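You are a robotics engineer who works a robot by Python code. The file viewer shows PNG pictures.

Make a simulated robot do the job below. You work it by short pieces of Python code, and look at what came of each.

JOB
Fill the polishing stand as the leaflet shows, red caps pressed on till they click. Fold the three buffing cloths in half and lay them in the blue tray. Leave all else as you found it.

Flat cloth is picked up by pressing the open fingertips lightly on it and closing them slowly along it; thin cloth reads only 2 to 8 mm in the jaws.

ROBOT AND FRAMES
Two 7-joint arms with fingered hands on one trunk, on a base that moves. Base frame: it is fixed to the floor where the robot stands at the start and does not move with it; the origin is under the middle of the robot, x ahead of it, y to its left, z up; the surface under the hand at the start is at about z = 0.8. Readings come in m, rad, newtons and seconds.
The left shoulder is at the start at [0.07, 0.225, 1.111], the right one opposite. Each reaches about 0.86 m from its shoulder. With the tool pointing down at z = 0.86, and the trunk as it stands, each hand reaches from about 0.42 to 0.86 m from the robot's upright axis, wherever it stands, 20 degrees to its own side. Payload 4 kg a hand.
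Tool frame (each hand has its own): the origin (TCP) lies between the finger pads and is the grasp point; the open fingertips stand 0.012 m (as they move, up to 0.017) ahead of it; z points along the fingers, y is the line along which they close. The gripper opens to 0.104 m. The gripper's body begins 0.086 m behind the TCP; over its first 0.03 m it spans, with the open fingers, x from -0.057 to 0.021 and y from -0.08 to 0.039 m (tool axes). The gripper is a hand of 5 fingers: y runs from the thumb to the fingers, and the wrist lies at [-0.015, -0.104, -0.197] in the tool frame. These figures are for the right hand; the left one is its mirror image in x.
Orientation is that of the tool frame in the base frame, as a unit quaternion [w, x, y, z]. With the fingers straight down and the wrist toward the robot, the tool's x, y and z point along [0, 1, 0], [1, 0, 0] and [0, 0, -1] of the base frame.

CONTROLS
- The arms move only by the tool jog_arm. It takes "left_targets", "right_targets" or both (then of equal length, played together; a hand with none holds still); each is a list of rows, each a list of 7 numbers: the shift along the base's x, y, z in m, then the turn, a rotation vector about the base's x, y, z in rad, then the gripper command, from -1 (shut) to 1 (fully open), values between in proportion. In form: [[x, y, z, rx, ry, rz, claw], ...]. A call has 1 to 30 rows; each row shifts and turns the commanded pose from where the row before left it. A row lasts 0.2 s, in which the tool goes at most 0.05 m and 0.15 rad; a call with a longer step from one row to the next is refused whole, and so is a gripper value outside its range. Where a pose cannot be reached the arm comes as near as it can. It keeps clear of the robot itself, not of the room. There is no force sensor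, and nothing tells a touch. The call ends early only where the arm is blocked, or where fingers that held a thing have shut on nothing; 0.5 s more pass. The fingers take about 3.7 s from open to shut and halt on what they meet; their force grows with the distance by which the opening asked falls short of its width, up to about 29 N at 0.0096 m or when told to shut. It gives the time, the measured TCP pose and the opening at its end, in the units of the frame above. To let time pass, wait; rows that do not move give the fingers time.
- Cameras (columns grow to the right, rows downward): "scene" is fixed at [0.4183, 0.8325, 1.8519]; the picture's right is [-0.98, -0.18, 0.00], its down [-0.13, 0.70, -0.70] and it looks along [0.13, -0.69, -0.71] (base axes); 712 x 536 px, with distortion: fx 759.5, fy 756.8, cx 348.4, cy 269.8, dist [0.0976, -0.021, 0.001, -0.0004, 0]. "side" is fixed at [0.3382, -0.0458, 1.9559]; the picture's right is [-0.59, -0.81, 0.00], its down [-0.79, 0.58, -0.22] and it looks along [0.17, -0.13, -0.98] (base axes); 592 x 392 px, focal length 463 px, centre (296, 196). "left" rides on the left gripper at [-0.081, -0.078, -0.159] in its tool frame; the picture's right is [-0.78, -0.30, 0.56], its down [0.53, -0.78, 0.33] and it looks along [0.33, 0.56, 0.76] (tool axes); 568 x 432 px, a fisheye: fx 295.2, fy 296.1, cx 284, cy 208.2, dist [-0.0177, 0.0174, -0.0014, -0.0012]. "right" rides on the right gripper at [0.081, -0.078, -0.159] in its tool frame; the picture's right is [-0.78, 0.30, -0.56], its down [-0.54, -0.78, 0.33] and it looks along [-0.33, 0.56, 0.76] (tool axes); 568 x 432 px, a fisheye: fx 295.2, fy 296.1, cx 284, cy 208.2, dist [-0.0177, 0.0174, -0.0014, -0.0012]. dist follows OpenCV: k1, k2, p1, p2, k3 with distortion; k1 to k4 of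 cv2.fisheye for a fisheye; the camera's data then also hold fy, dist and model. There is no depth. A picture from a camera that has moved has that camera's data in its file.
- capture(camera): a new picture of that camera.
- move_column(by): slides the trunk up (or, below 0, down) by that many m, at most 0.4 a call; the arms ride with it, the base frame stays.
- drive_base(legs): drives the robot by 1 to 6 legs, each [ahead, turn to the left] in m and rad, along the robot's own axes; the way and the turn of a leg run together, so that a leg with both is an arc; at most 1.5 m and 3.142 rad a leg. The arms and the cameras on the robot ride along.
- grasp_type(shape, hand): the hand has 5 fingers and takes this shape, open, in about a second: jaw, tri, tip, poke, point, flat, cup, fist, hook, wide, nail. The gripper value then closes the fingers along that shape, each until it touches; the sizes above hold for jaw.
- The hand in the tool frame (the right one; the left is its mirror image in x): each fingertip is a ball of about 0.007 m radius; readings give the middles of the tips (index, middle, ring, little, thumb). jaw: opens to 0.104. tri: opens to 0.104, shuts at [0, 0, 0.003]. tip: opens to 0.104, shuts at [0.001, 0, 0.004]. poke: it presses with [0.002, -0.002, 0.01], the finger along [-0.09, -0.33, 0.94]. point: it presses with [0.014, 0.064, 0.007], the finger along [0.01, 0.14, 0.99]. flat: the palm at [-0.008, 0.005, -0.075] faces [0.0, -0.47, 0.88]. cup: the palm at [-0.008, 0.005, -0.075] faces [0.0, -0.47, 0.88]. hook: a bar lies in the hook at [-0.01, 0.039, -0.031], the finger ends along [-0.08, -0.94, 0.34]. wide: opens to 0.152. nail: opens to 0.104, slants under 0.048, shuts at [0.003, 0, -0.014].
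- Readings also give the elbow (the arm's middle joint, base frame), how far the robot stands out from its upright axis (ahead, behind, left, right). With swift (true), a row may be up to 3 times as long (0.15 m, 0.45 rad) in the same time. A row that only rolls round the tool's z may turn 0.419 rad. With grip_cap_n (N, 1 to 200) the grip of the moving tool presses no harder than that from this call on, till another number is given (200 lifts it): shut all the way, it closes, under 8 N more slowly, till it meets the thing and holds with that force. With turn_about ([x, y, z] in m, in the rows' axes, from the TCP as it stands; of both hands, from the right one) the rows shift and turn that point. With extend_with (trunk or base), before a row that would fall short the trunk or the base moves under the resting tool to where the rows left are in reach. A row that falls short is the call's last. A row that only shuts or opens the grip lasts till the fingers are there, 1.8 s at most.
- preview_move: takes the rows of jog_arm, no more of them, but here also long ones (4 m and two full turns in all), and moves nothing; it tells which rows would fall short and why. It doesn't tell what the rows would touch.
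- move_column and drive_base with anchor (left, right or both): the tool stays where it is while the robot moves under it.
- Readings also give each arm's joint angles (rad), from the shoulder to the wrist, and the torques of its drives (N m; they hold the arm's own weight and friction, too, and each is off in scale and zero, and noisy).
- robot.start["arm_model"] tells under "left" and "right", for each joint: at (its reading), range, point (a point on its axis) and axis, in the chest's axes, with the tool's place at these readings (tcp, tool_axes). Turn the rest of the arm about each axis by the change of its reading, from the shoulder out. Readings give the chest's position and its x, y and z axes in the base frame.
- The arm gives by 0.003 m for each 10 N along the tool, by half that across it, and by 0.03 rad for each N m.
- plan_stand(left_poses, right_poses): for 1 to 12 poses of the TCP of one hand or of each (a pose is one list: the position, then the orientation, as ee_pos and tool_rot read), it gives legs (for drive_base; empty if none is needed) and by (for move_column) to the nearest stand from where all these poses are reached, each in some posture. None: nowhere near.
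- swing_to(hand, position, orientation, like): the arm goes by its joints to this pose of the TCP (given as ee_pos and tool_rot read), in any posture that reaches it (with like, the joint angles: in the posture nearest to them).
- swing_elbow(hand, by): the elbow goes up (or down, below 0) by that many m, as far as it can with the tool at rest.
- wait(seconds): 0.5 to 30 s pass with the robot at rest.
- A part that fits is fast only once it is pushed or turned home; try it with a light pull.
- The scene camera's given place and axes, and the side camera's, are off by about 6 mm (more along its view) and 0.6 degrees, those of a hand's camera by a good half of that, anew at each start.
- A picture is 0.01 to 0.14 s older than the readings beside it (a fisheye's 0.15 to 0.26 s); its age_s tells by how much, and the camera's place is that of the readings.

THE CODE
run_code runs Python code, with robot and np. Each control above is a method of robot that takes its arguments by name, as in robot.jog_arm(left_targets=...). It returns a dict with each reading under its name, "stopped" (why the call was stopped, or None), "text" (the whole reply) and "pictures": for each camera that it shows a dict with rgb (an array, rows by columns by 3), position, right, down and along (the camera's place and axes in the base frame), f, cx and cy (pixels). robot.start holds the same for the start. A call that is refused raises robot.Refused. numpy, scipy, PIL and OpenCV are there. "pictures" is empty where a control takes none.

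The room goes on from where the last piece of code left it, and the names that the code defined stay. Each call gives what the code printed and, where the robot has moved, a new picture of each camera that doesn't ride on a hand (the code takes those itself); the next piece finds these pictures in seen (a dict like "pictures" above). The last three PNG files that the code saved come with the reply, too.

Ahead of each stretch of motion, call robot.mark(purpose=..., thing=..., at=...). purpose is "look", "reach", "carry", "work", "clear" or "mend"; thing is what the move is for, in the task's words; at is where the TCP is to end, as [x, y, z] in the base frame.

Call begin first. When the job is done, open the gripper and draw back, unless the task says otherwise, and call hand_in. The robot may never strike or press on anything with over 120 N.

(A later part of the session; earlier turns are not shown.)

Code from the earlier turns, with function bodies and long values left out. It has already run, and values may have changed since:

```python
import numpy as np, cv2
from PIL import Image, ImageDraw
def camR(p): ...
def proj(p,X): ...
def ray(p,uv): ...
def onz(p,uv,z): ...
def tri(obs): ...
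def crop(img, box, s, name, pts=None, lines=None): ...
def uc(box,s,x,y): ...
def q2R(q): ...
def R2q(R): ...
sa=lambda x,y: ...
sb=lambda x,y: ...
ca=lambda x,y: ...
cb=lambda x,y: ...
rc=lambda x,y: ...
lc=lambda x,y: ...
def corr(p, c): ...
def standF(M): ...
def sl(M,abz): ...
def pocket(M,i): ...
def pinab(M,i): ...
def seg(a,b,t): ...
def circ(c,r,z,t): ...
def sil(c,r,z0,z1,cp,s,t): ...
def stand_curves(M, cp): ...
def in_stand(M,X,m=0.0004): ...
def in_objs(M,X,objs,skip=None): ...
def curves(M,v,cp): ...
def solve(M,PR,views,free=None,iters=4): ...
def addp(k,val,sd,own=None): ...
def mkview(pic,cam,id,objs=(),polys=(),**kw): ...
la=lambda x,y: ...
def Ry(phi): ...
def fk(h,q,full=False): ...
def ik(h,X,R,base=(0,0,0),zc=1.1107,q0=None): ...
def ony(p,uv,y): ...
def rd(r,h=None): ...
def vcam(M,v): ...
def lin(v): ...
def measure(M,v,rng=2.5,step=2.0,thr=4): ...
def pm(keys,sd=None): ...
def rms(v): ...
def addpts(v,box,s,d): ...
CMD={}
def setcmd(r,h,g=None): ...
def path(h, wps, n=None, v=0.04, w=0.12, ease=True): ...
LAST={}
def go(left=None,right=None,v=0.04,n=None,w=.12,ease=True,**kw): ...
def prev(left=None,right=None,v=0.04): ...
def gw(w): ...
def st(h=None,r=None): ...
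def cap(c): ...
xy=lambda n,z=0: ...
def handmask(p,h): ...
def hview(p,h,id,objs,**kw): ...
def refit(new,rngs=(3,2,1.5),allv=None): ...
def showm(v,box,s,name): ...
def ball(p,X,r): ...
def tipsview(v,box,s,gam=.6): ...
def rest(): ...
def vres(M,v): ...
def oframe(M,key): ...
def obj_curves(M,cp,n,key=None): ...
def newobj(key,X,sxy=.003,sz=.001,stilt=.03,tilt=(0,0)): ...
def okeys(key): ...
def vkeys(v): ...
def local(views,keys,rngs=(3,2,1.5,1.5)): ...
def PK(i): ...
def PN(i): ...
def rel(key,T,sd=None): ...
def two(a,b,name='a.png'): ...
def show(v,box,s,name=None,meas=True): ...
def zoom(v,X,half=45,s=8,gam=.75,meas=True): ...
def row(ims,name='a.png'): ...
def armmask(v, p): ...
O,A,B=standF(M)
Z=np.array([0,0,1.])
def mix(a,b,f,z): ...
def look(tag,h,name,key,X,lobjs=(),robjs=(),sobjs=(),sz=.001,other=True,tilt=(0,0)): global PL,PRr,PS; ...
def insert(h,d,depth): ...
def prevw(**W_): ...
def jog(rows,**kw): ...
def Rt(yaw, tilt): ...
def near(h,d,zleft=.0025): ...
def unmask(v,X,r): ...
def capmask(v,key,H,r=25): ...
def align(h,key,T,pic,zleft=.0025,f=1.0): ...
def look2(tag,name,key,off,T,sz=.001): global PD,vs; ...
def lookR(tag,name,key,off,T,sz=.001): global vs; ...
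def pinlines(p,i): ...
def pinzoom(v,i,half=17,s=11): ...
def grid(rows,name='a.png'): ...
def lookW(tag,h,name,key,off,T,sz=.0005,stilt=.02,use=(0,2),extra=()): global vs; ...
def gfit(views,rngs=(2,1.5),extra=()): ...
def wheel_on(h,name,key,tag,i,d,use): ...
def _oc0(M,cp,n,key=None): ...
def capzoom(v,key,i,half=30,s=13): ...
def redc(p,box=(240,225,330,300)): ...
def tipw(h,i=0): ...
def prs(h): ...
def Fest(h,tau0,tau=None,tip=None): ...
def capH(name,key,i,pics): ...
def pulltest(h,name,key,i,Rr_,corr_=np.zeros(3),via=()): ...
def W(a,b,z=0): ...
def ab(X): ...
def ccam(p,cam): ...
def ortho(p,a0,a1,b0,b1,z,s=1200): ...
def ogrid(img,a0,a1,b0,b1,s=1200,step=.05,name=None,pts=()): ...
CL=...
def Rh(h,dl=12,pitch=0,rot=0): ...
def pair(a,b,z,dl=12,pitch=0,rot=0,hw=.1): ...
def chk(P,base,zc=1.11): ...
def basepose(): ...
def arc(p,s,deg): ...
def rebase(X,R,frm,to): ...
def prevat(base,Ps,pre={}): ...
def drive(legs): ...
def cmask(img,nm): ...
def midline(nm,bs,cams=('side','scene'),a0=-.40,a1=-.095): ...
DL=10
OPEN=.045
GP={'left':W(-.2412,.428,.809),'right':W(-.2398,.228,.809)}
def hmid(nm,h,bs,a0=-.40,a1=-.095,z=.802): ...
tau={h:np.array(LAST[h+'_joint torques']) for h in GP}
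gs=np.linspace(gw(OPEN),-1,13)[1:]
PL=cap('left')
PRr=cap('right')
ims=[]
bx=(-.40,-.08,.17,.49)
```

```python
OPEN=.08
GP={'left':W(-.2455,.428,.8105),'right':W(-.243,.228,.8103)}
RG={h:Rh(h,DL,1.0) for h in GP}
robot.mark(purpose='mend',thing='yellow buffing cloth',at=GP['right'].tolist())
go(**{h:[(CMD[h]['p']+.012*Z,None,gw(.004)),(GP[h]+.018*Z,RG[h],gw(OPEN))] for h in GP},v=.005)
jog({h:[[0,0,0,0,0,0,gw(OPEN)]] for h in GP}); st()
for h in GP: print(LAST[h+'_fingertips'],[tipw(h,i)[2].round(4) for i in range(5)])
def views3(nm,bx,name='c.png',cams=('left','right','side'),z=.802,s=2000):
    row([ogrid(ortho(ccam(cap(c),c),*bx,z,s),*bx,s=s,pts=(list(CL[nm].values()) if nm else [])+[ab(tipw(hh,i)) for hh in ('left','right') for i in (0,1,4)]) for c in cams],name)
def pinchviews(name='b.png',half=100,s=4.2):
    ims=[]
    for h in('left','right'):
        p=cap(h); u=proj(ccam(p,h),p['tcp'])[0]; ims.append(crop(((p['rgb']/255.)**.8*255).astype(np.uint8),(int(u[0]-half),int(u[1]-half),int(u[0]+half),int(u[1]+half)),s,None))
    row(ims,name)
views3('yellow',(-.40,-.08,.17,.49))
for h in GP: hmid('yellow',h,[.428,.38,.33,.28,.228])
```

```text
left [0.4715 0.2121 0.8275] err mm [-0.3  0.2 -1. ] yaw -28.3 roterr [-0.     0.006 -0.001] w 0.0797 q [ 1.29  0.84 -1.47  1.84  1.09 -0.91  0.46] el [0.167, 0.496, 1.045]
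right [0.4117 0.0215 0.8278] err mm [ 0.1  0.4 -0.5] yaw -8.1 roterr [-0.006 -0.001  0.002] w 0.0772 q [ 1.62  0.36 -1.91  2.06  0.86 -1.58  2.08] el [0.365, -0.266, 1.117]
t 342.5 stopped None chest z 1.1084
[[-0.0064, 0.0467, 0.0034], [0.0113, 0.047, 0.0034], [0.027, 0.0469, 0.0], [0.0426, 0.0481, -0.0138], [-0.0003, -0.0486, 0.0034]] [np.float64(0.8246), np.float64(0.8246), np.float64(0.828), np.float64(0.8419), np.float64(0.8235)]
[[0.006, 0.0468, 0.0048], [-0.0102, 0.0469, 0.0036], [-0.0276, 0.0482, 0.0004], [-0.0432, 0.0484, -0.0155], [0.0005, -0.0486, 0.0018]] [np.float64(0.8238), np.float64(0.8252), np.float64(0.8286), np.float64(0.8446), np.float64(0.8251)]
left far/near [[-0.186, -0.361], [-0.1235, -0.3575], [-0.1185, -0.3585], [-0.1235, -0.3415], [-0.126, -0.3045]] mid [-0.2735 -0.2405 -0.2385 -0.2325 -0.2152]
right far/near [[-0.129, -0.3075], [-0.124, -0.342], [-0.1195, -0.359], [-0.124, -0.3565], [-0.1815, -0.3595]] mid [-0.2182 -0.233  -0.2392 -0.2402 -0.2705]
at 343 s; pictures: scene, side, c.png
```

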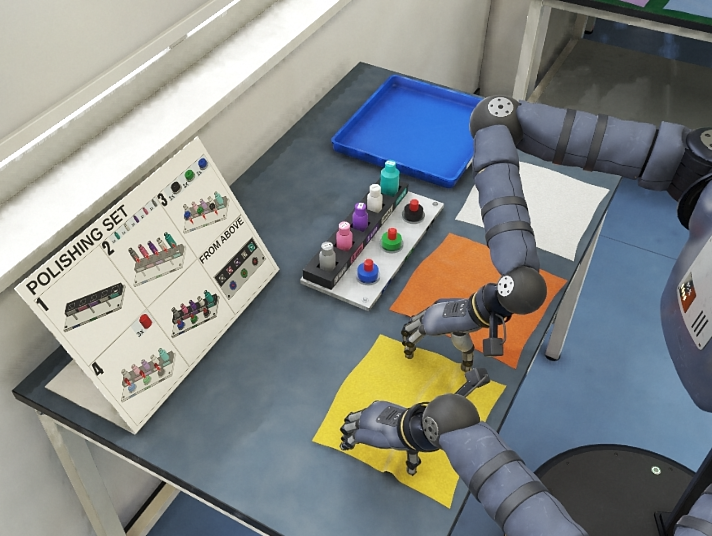

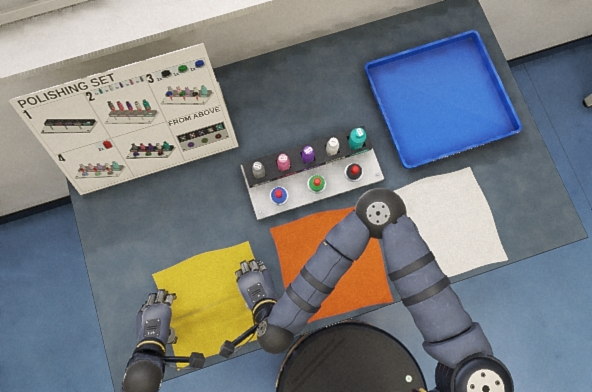

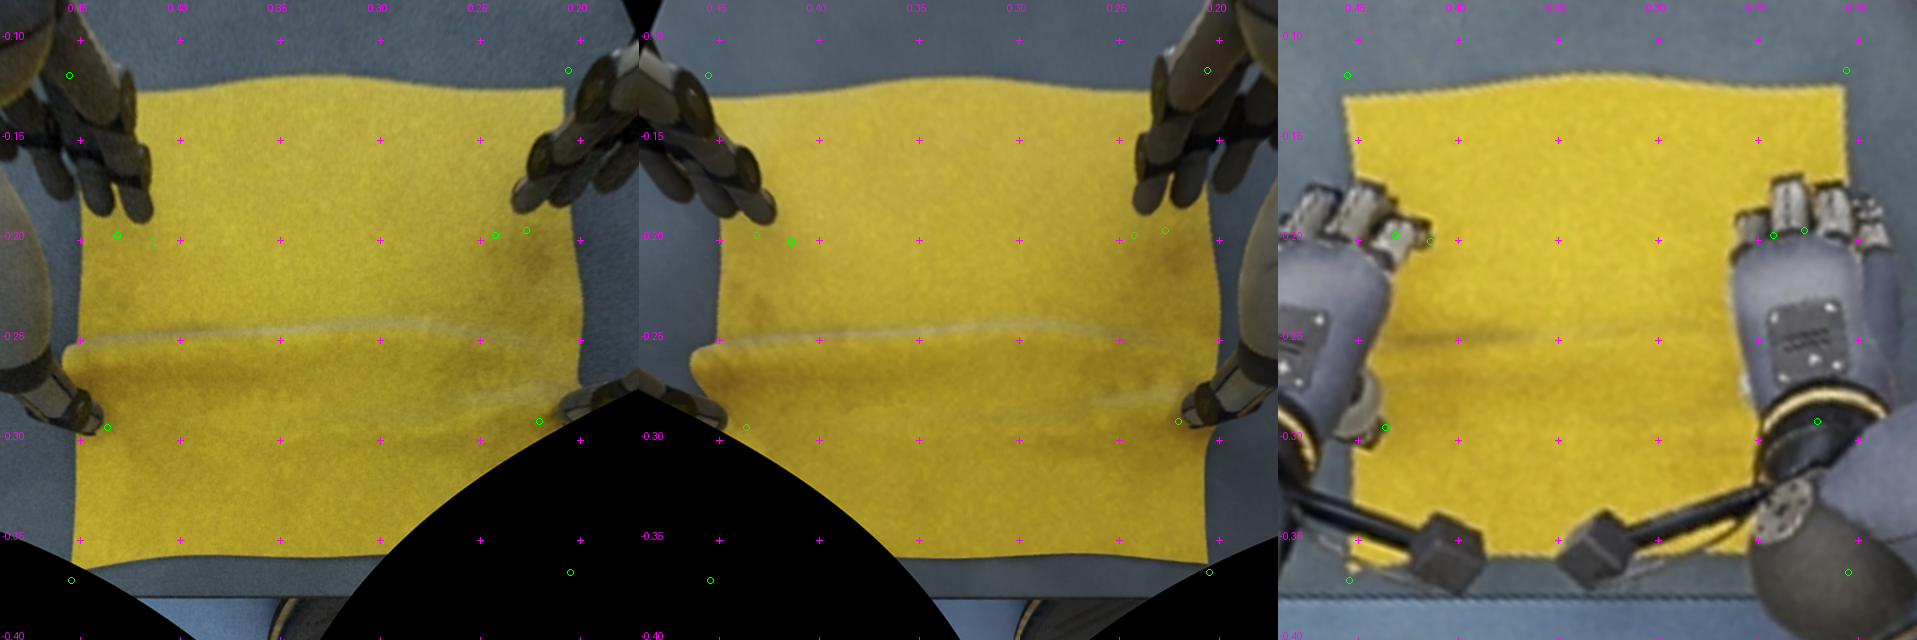

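```python
tau={h:np.array(LAST[h+'_joint torques']) for h in GP}
GP['left'][2]=.8112; GP['right'][2]=.8105
robot.mark(purpose='reach',thing='yellow buffing cloth',at=GP['right'].tolist())
go(**{h:[(GP[h],None,None)] for h in GP},v=.006); st()
def tips():
    for h in('left','right'): print(h,'F',Fest(h,tau[h])[0].round(1),'tips a',[round(float(ab(tipw(h,i))[0]),4) for i in (0,1,4)],'z',[round(float(tipw(h,i)[2]),4) for i in (0,1,2,4)],'w',LAST[h+'_width'])
tips()
def closeto(w0,w1,step=.004,**kw):
    n=max(1,int(round((w0-w1)/step))); gs=[gw(x) for x in np.linspace(w0,w1,n+1)[1:]]
    jog({h:[[0,0,0,0,0,0,g] for g in gs] for h in('left','right')},**kw)
closeto(OPEN,.052); st(); tips()
views3('yellow',(-.40,-.08,.17,.49)); pinchviews()
for h in GP: hmid('yellow',h,[.428,.38,.33,.28,.228])
```

```text
left [0.4715 0.2119 0.812 ] err mm [-0.3  0.   0.8] yaw -28.3 roterr [ 0.001  0.005 -0.001] w 0.0791 q [ 1.26  0.83 -1.48  1.82  1.05 -0.88  0.46] el [0.166, 0.494, 1.037]
right [0.4116 0.0218 0.8118] err mm [-0.   0.7  1.3] yaw -8.2 roterr [-0.004  0.     0.001] w 0.0775 q [ 1.58  0.36 -1.92  2.05  0.83 -1.57  2.09] el [0.366, -0.264, 1.106]
t 343.8 stopped None chest z 1.1086
left F [0.4 0.1 2.5] tips a [-0.2009, -0.1975, -0.2937] z [0.8092, 0.8092, 0.8126, 0.808] w 0.0791
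right F [-0.  -0.2  3.1] tips a [-0.1981, -0.1952, -0.2902] z [0.8078, 0.8091, 0.8124, 0.809] w 0.0775
STOPPED stopped in row 4 (right hand): the held thing left the tool; the commanded pose is now the measured one
Traceback (most recent call last):
  File "code117", line 11, in <module>
    closeto(OPEN,.052); st(); tips()
    ~~~~~~~^^^^^^^^^^^
  File "code117", line 10, in closeto
    jog({h:[[0,0,0,0,0,0,g] for g in gs] for h in('left','right')},**kw)
    ~~~^^^^^^^^^^^^^^^^^^^^^^^^^^^^^^^^^^^^^^^^^^^^^^^^^^^^^^^^^^^^^^^^^
  File "code25", line 8, in jog
    raise RuntimeError('stopped: '+str(r['stopped']))
RuntimeError: stopped: stopped in row 4 (right hand): the held thing left the tool; the commanded pose is now the measured one
at 348 s; pictures: scene, side
```

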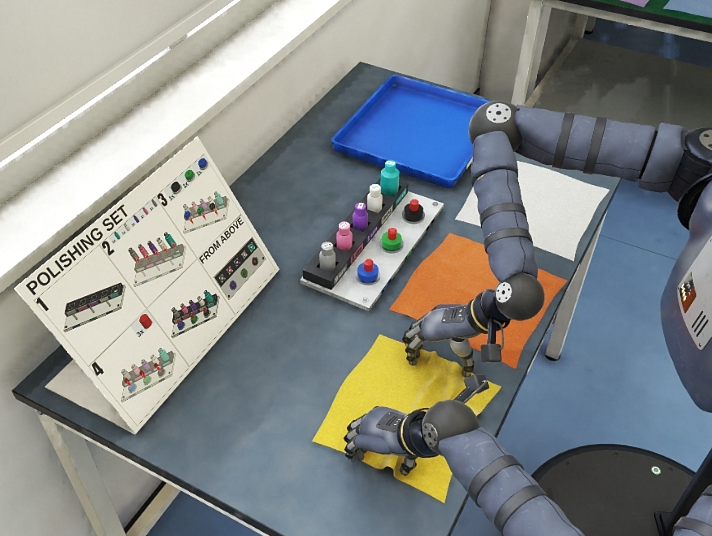

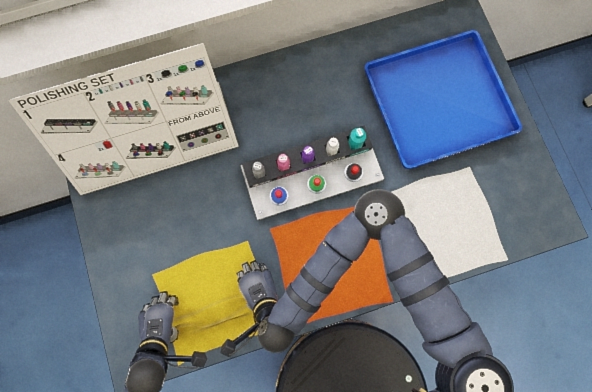

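```python
def tips():
    for h in('left','right'): print(h,'F',Fest(h,tau[h])[0].round(1),'tips a',[round(float(ab(tipw(h,i))[0]),4) for i in (0,1,4)],'z',[round(float(tipw(h,i)[2]),4) for i in (0,1,2,4)],'w',LAST[h+'_width'])
st(); tips(); print(LAST['text'][:400]); print({h:CMD[h]['g'] for h in CMD},gw(.064))
views3('yellow',(-.40,-.08,.17,.49)); pinchviews()
for h in GP: hmid('yellow',h,[.428,.38,.33,.28,.228])
```

```text
left [0.4708 0.2117 0.8126] err mm [0. 0. 0.] yaw -28.3 roterr [0. 0. 0.] w 0.0545 q [ 1.26  0.83 -1.48  1.83  1.06 -0.89  0.47] el [0.167, 0.494, 1.038]
right [0.4118 0.0207 0.8123] err mm [0. 0. 0.] yaw -8.2 roterr [0. 0. 0.] w 0.0726 q [ 1.59  0.36 -1.92  2.05  0.83 -1.57  2.09] el [0.366, -0.266, 1.106]
t 347.4 stopped stopped in row 4 (right hand): the held thing left the tool; the commanded pose is now the measured one chest z 1.1083
left F [ 1.6 -1.9 -0.4] tips a [-0.2143, -0.2092, -0.2828] z [0.8084, 0.8092, 0.8138, 0.8093] w 0.0545
right F [ 1.3 -0.3 -0.3] tips a [-0.204, -0.2024, -0.2934] z [0.8083, 0.8084, 0.8124, 0.8095] w 0.0726
time_s: 347.4
left_ee_pos: [0.4708, 0.2117, 0.8126]
left_tool_rot: [0.003, 0.859, 0.513, 0.003]
left_width: 0.0545
left_shape: jaw
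left_fingertips: [[-0.0061, 0.0337, 0.0045], [0.0111, 0.0358, 0.0037], [0.0277, 0.0301, -0.0009], [0.0418, 0.0322, -0.0124], [-0.0003, -0.0369, 0.003]]
left_joint angles: [1.26, 0.833, -1.475, 1.827, 1.056, -0.892, 0.466]
left_joint torques: [10.61, 1.36, 6.05, 2.55, -
{'left': 0.0, 'right': 0.0} 0.23076923076923084
left far/near [[-0.128, -0.351], [-0.123, -0.345], [-0.1185, -0.3445], [-0.123, -0.3365], [-0.125, -0.3015]] mid [-0.2395 -0.234  -0.2315 -0.2298 -0.2132]
right far/near [[-0.129, -0.3035], [-0.1235, -0.3355], [-0.1185, -0.345], [-0.123, -0.343], [-0.125, -0.3465]] mid [-0.2162 -0.2295 -0.2318 -0.233  -0.2358]
at 348 s; pictures: c.png, b.png
```

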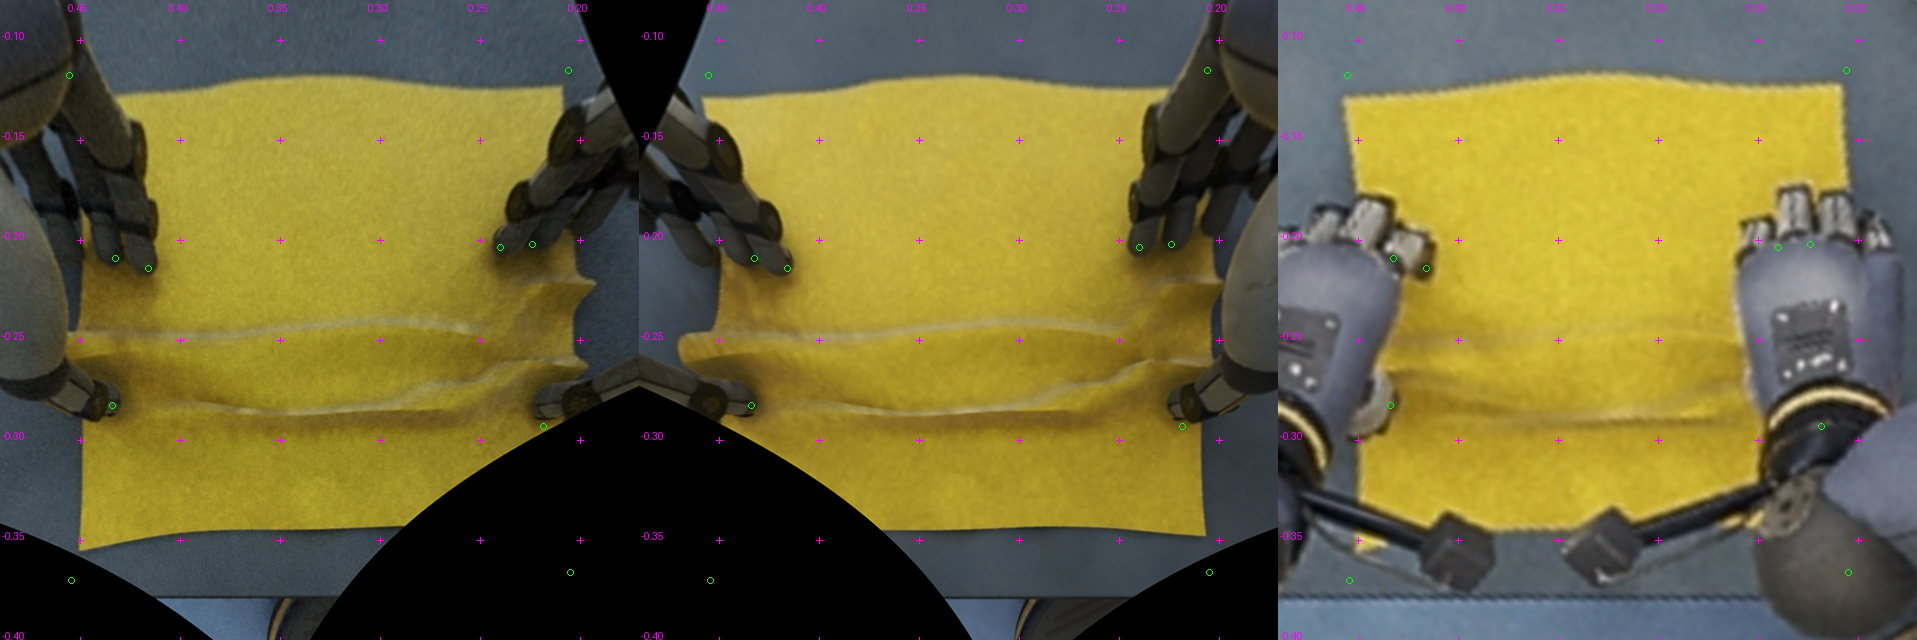

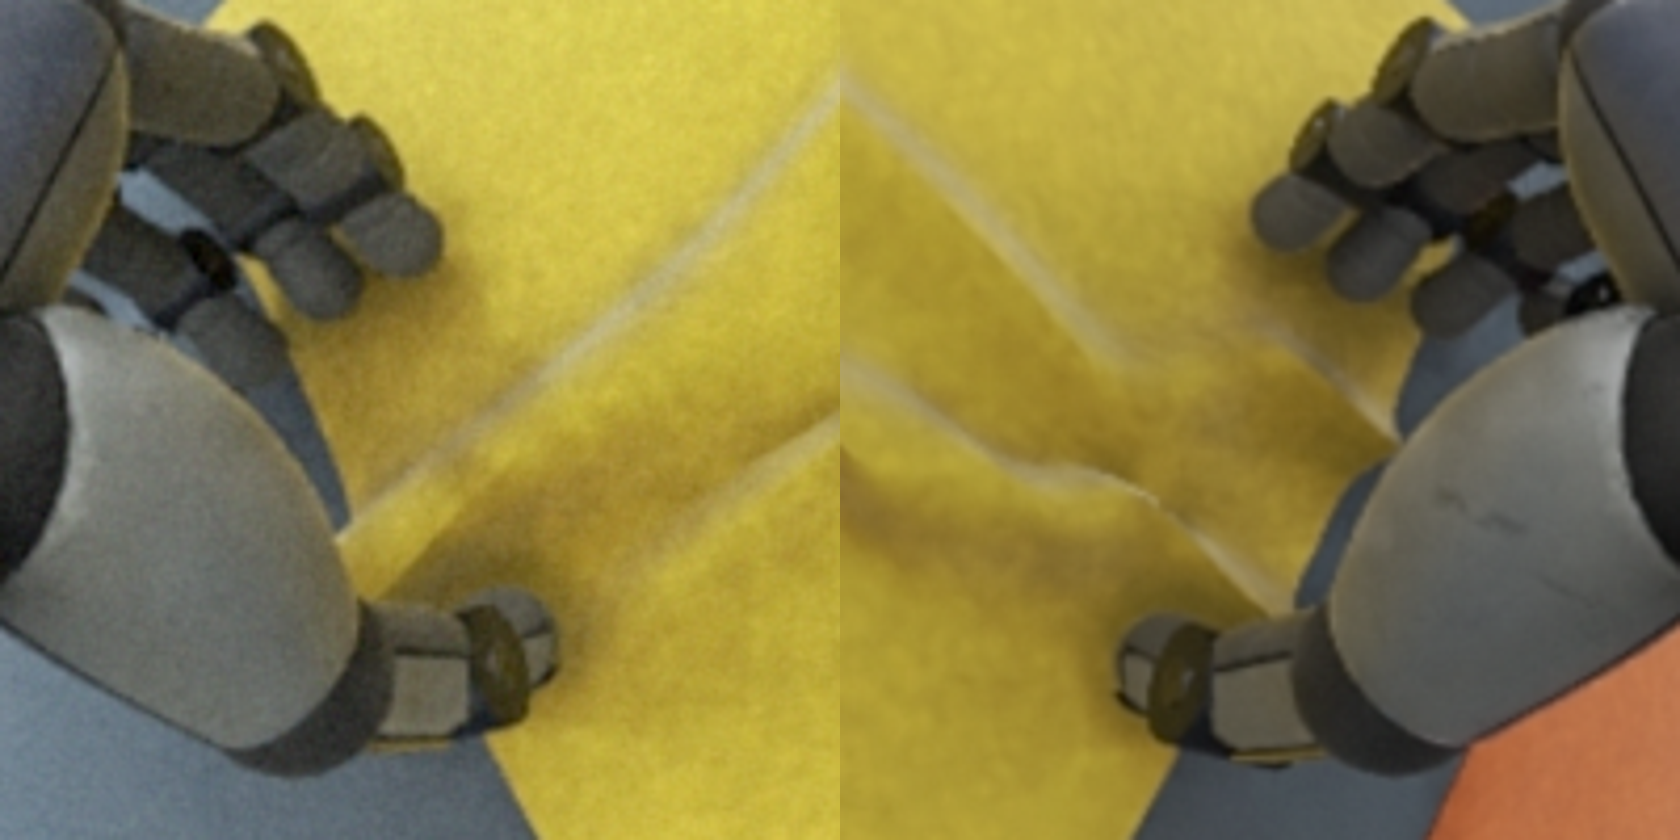

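```python
def pitchof(h):
    z=q2R(LAST[h+'_tool_rot'])[:,2]; y=q2R(LAST[h+'_tool_rot'])[:,1]; x=q2R(LAST[h+'_tool_rot'])[:,0]
    return round(float(np.degrees(np.arcsin(y[2]))),2),round(float(np.degrees(np.arcsin(x[2]))),2)
print([pitchof(h) for h in GP])
GP={'left':W(-.2392,.428,.8085),'right':W(-.2355,.228,.8088)}
RG={h:Rh(h,DL,0.1) for h in GP}
robot.mark(purpose='mend',thing='yellow buffing cloth',at=GP['right'].tolist())
for h in GP: CMD[h]['g']=gw(LAST[h+'_width'])
go(**{h:[(CMD[h]['p']+.004*Z,None,None),(GP[h]+.009*Z,RG[h],gw(OPEN)),(GP[h]+.0085*Z,RG[h],gw(OPEN))] for h in GP},n=7)
st(); tau={h:np.array(LAST[h+'_joint torques']) for h in GP}; tips(); print([pitchof(h) for h in GP])
for h in GP: hmid('yellow',h,[.428,.38,.33,.28,.228])
pinchviews()
```

```text
[(0.47, 0.12), (0.83, -0.27)]
left [0.4786 0.2097 0.8165] err mm [ 0.8 -0.2 -0.5] yaw -28.3 roterr [-0.003  0.004 -0.001] w 0.078 q [ 1.27  0.81 -1.47  1.79  1.09 -0.9   0.44] el [0.173, 0.49, 1.039]
right [0.4191 0.0195 0.8173] err mm [0.4 0.7 0. ] yaw -8.2 roterr [ 0.    -0.001  0.001] w 0.0829 q [ 1.6   0.38 -1.91  2.04  0.84 -1.55  2.06] el [0.365, -0.271, 1.109]
t 349.8 stopped None chest z 1.1084
left F [0. 0. 0.] tips a [-0.1939, -0.1893, -0.2862] z [0.8128, 0.812, 0.8161, 0.8132] w 0.078
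right F [0. 0. 0.] tips a [-0.1903, -0.1866, -0.2822] z [0.8135, 0.8138, 0.8171, 0.8131] w 0.0829
[(-0.02, -0.26), (0.16, 0.01)]
left far/near [[-0.1905, -0.3505], [-0.123, -0.345], [-0.118, -0.3445], [-0.1225, -0.3305], [-0.1245, -0.2945]] mid [-0.2705 -0.234  -0.2312 -0.2265 -0.2095]
right far/near [[-0.129, -0.298], [-0.124, -0.3315], [-0.119, -0.345], [-0.1235, -0.343], [-0.188, -0.3465]] mid [-0.2135 -0.2278 -0.232  -0.2332 -0.2672]
at 350 s; pictures: scene, side, b.png
```

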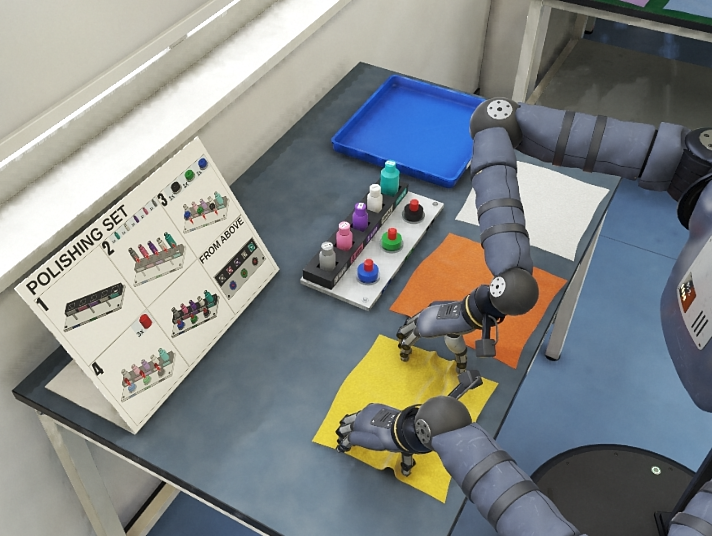

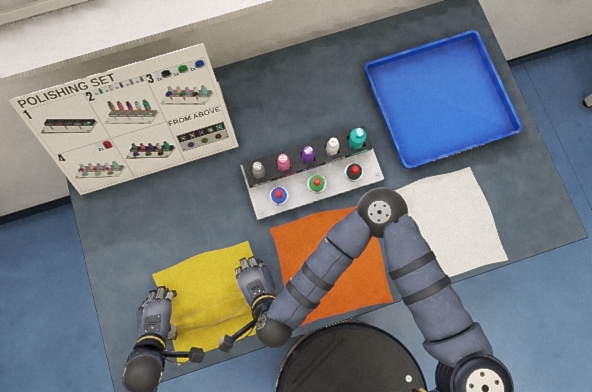

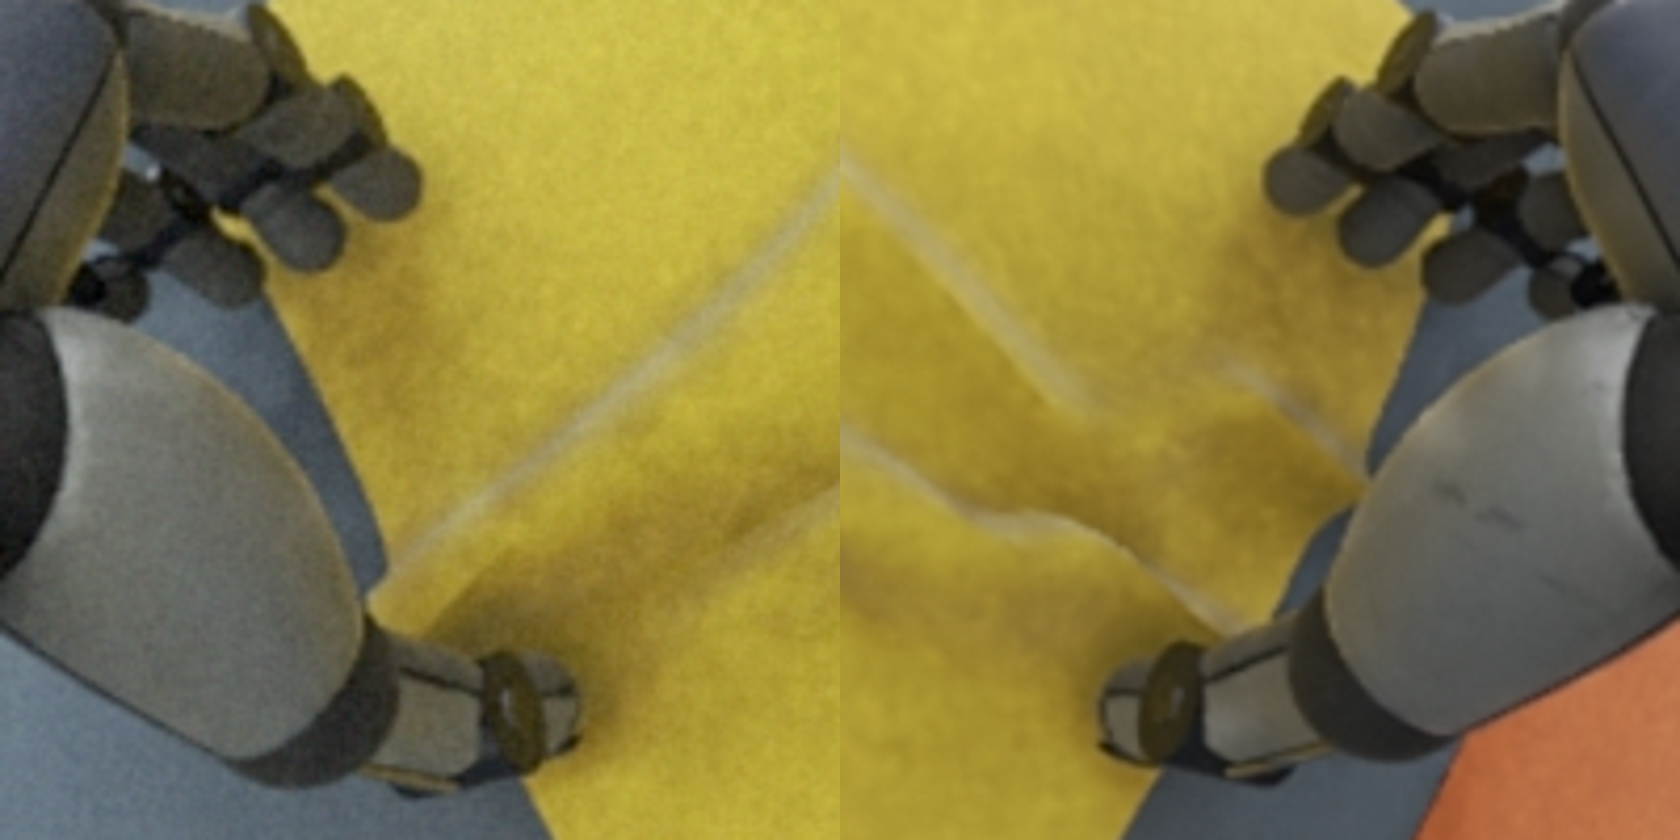

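```python
robot.mark(purpose='reach',thing='yellow buffing cloth',at=GP['right'].tolist())
go(**{h:[(GP[h],None,None)] for h in GP},v=.004); st(); tips(); print([pitchof(h) for h in GP])
FILM=[]
def snap():
    o={}
    for h in('left','right'):
        r=robot.capture(camera=h); o[h]=r['pictures'][h]; o['r']=r
    FILM.append(o)
try: jog({h:[[0,0,-.00005,0,0,0,-1]] for h in GP},grip_cap_n=6)
except RuntimeError as e: print(e)
print(LAST['time_s'],LAST['left_width'],LAST['right_width'])
for k in range(4):
    snap(); r=FILM[-1]['r']; print([ (k,r[k]) for k in r if k in('time_s','left_width','right_width')])
rest(); st(); tips(); print([pitchof(h) for h in GP])
def film(name='a.png'):
    im=Image.new('RGB',(440*len(FILM),880))
    for i,o in enumerate(FILM):
        for j,h in enumerate(('left','right')):
            p=o[h]; u=(270,255) if h=='left' else (298,255)
            im.paste(crop(((p['rgb']/255.)**.8*255).astype(np.uint8),(u[0]-85,u[1]-85,u[0]+85,u[1]+85),440/170,None),(440*i,440*j))
    im.save(name)
film(); views3('yellow',(-.40,-.08,.17,.49)); pinchviews()
for h in GP: hmid('yellow',h,[.428,.38,.33,.28,.228])
```

```text
left [0.4785 0.2097 0.8118] err mm [ 0.7 -0.2  3.3] yaw -28.3 roterr [-0.004 -0.003 -0.001] w 0.078 q [ 1.26  0.81 -1.47  1.79  1.07 -0.89  0.45] el [0.172, 0.489, 1.036]
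right [0.4181 0.0198 0.8122] err mm [-0.6  1.   3.4] yaw -8.2 roterr [ 0.    -0.001  0.001] w 0.081 q [ 1.58  0.38 -1.92  2.03  0.83 -1.55  2.06] el [0.365, -0.271, 1.105]
t 350.9 stopped None chest z 1.1086
left F [0.3 0.7 5.3] tips a [-0.1939, -0.1898, -0.286] z [0.8084, 0.8094, 0.8118, 0.809] w 0.078
right F [-2.2  0.2  5. ] tips a [-0.1955, -0.1888, -0.2813] z [0.8078, 0.8078, 0.8115, 0.8083] w 0.081
[(0.35, -0.08), (0.16, 0.01)]
353.6 0.054 0.0494
[]
[]
[]
[]
left [0.4784 0.2089 0.8123] err mm [ 0.6 -1.   3.9] yaw -28.4 roterr [-0.006 -0.007 -0.003] w 0.0367 q [ 1.26  0.81 -1.47  1.79  1.07 -0.88  0.45] el [0.172, 0.489, 1.036]
right [0.4162 0.0205 0.8121] err mm [-2.5  1.7  3.4] yaw -8.1 roterr [0.004 0.004 0.002] w 0.0319 q [ 1.58  0.38 -1.91  2.03  0.84 -1.54  2.06] el [0.365, -0.271, 1.105]
t 355.1 stopped None chest z 1.1085
left F [ 2.7 -2.9  3.4] tips a [-0.227, -0.2009, -0.2607] z [0.8094, 0.8088, 0.8128, 0.8111] w 0.0367
right F [-5.2  2.2  6.7] tips a [-0.2212, -0.216, -0.2629] z [0.8088, 0.8091, 0.812, 0.8089] w 0.0319
[(0.61, -0.1), (-0.17, 0.15)]
left far/near [[-0.1405, -0.3235], [-0.1355, -0.327], [-0.1305, -0.3315], [-0.135, -0.328], [-0.1375, -0.294]] mid [-0.232  -0.2312 -0.231  -0.2315 -0.2158]
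right far/near [[-0.1415, -0.3005], [-0.137, -0.328], [-0.1315, -0.332], [-0.1355, -0.329], [-0.2195, -0.3265]] mid [-0.221  -0.2325 -0.2318 -0.2322 -0.273 ]
at 355 s; pictures: scene, side, a.png, c.png, b.png
```

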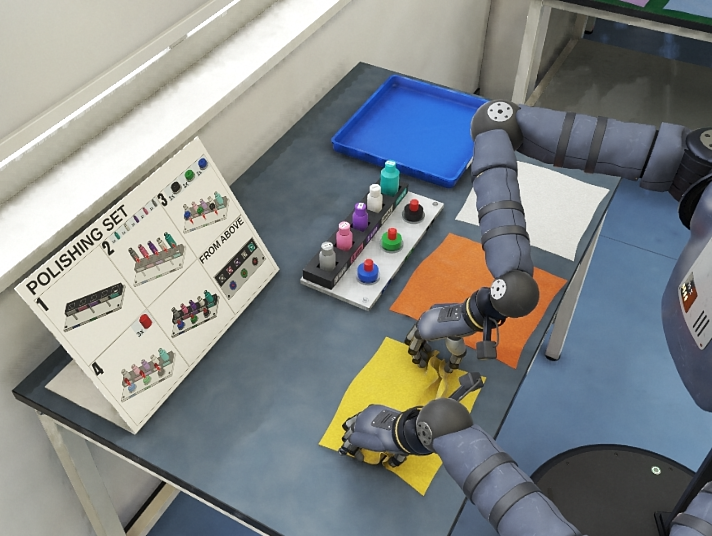

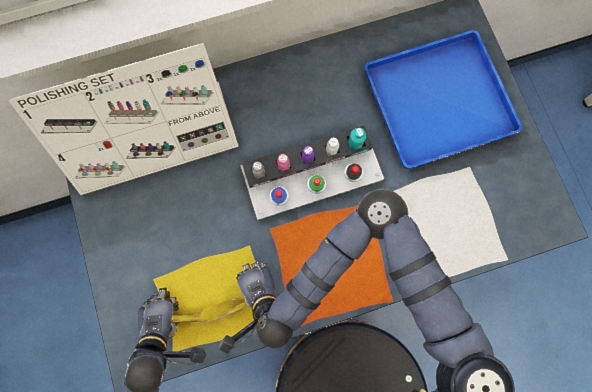

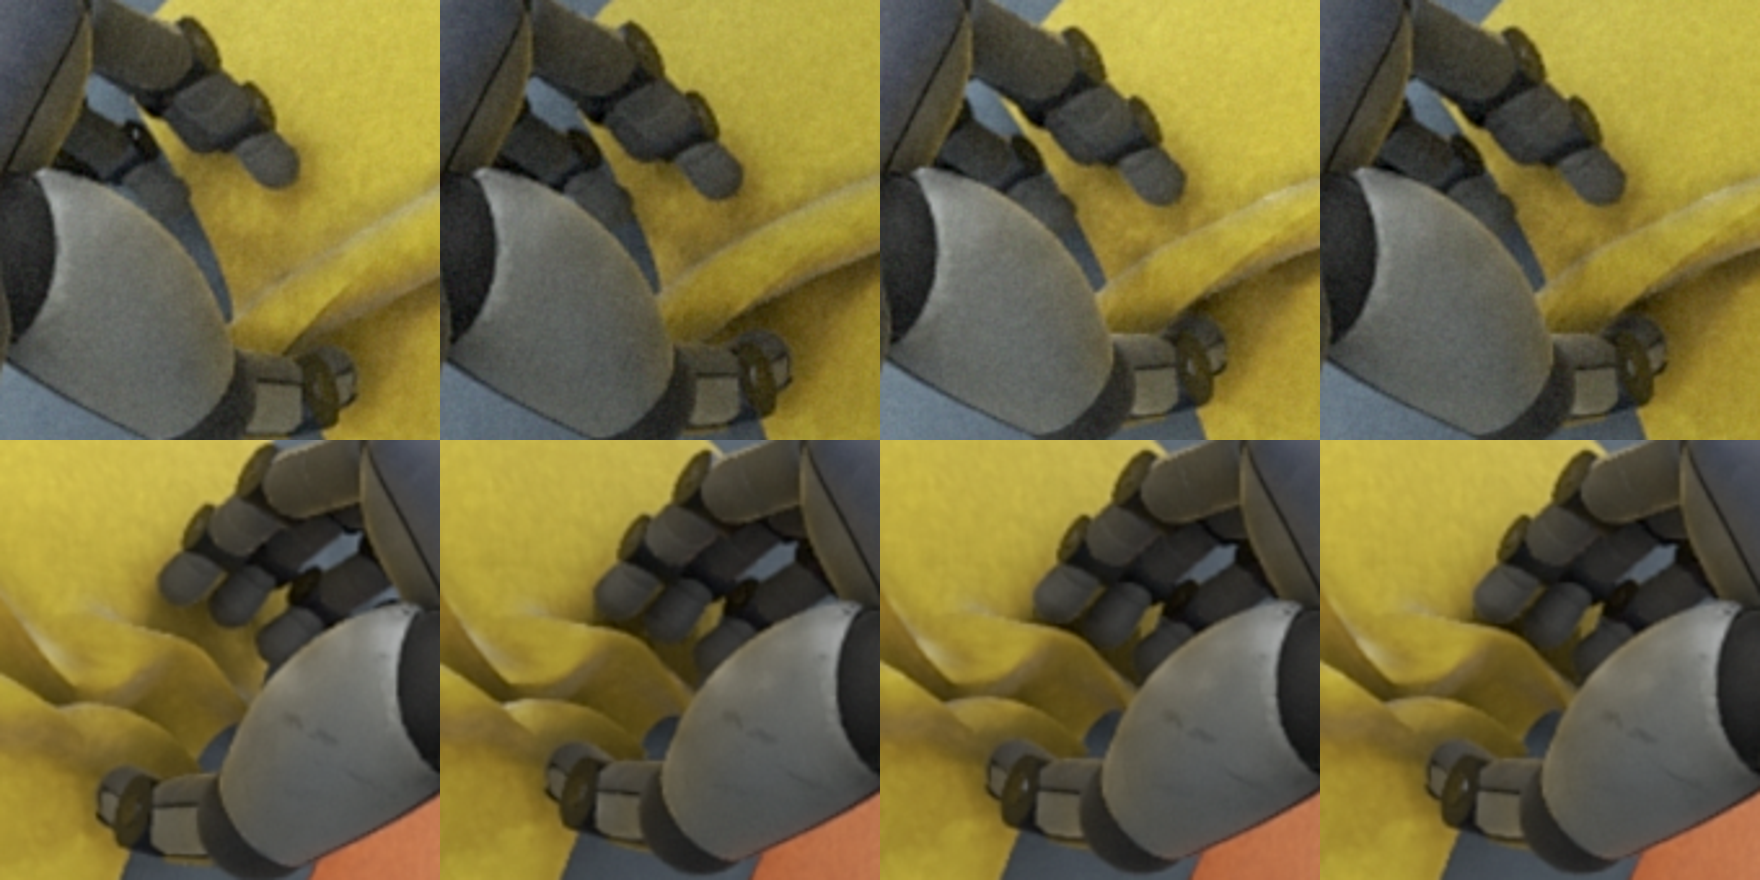

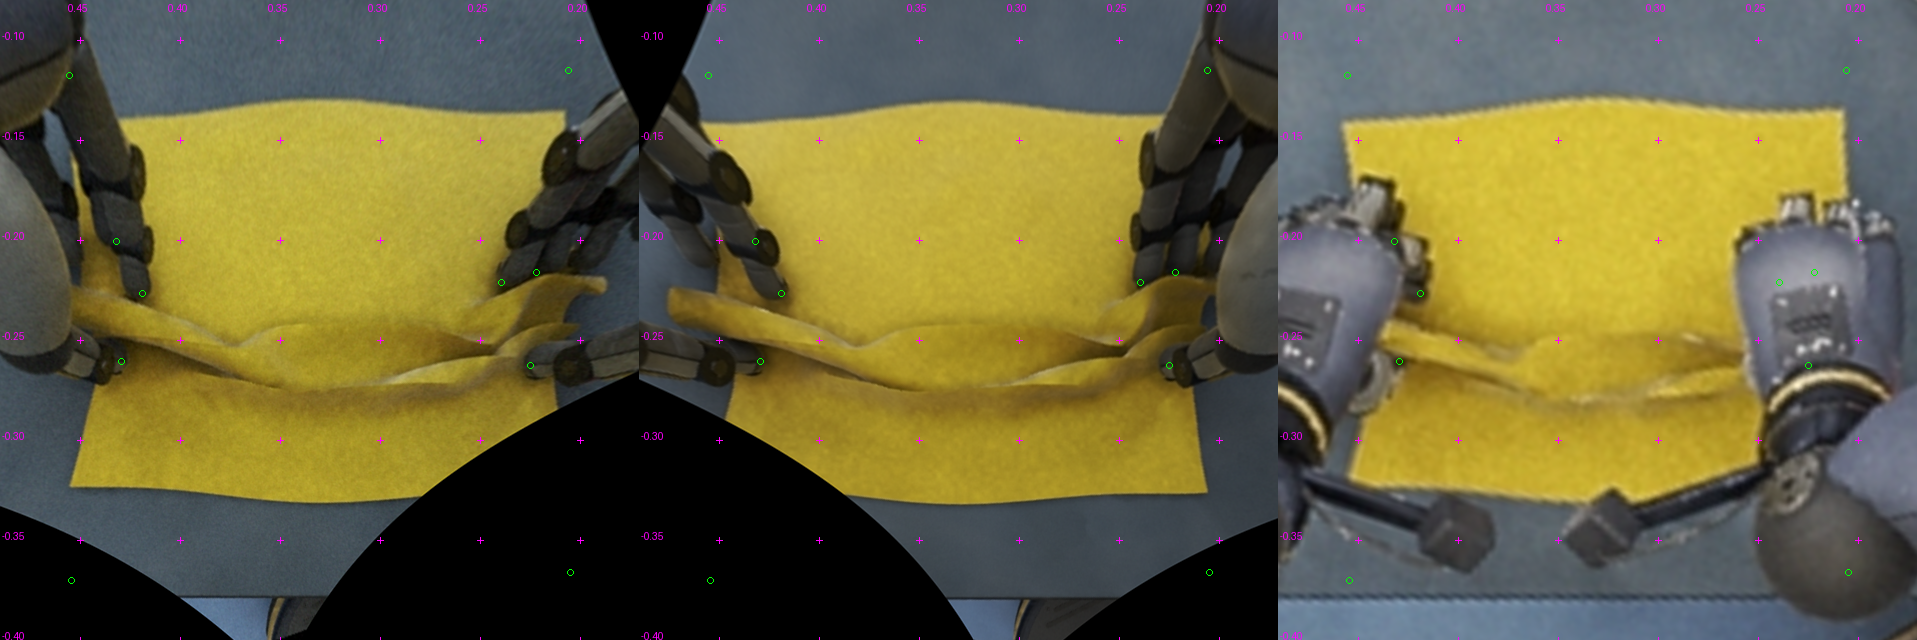

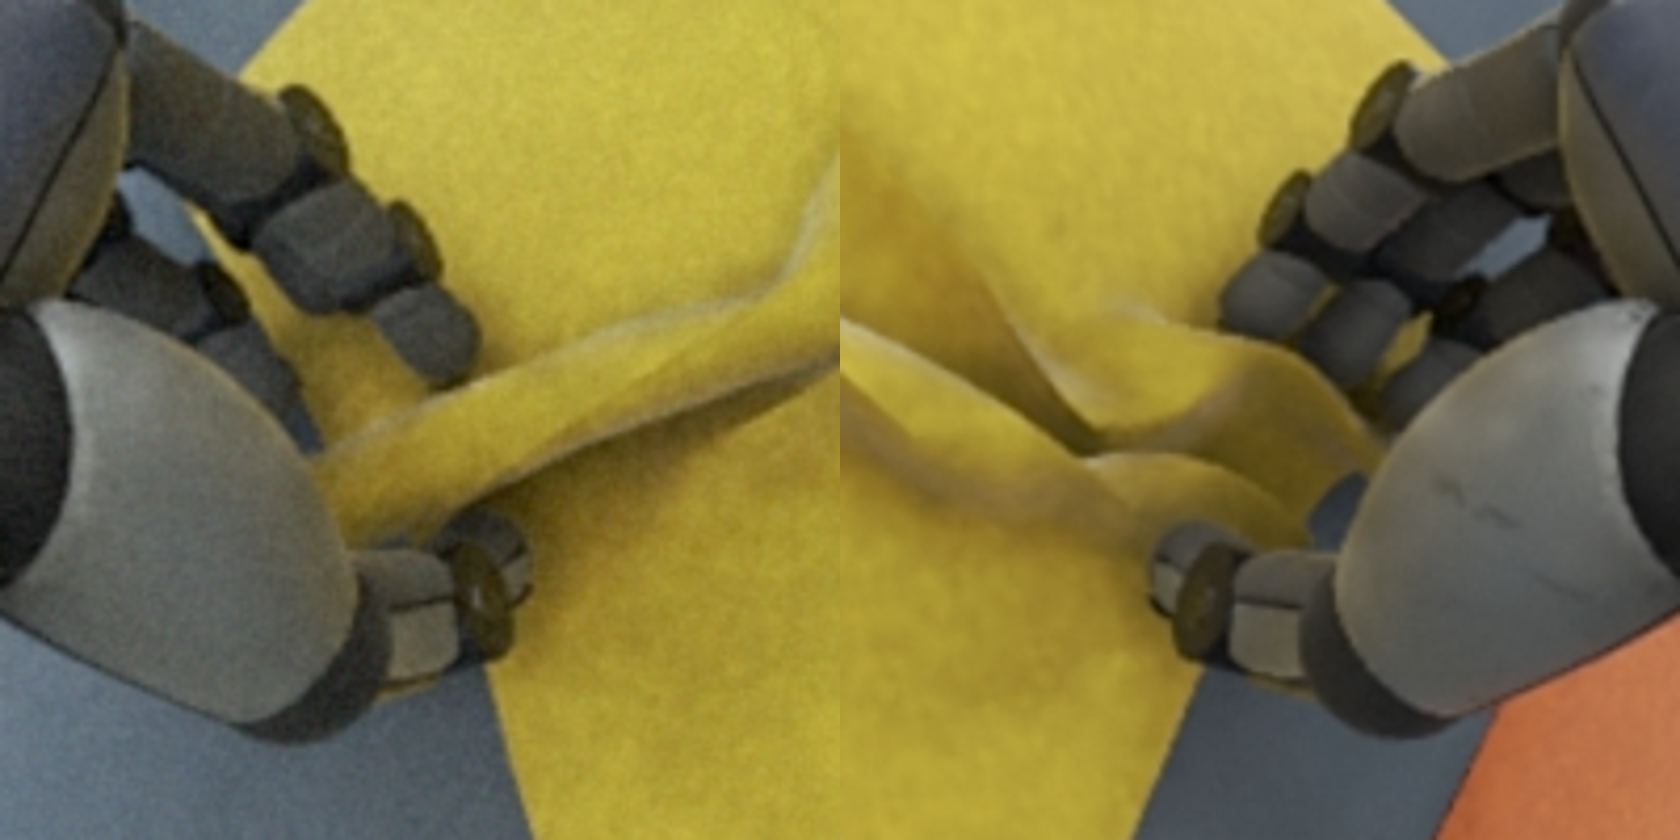

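```python
rest(); st(); tips(); print([pitchof(h) for h in GP])
views3('yellow',(-.40,-.08,.17,.49)); pinchviews()
for h in GP: hmid('yellow',h,[.428,.38,.33,.28,.228])
```

```text
left [0.4786 0.2088 0.8118] err mm [ 0.8 -1.1  3.3] yaw -28.4 roterr [-0.006 -0.007 -0.003] w 0.034 q [ 1.26  0.81 -1.47  1.79  1.07 -0.88  0.45] el [0.172, 0.489, 1.035]
right [0.4165 0.0203 0.8118] err mm [-2.2  1.5  3. ] yaw -8.1 roterr [0.004 0.004 0.002] w 0.0294 q [ 1.58  0.38 -1.91  2.03  0.84 -1.54  2.06] el [0.365, -0.271, 1.105]
t 355.6 stopped None chest z 1.1084
left F [ 2.1 -2.1  3.4] tips a [-0.2286, -0.2039, -0.2568] z [0.8097, 0.8086, 0.8115, 0.8089] w 0.034
right F [-5.9  1.2  7.6] tips a [-0.2224, -0.2176, -0.2607] z [0.8087, 0.8089, 0.8118, 0.8093] w 0.0294
[(0.61, -0.1), (-0.17, 0.15)]
left far/near [[-0.146, -0.321], [-0.14, -0.325], [-0.134, -0.329], [-0.1375, -0.325], [-0.1385, -0.294]] mid [-0.2335 -0.2325 -0.2315 -0.2312 -0.2163]
right far/near [[-0.1455, -0.2995], [-0.1395, -0.3245], [-0.1335, -0.3285], [-0.1365, -0.3245], [-0.138, -0.322]] mid [-0.2225 -0.232  -0.231  -0.2305 -0.23  ]
at 356 s; pictures: scene, side, c.png, b.png
```

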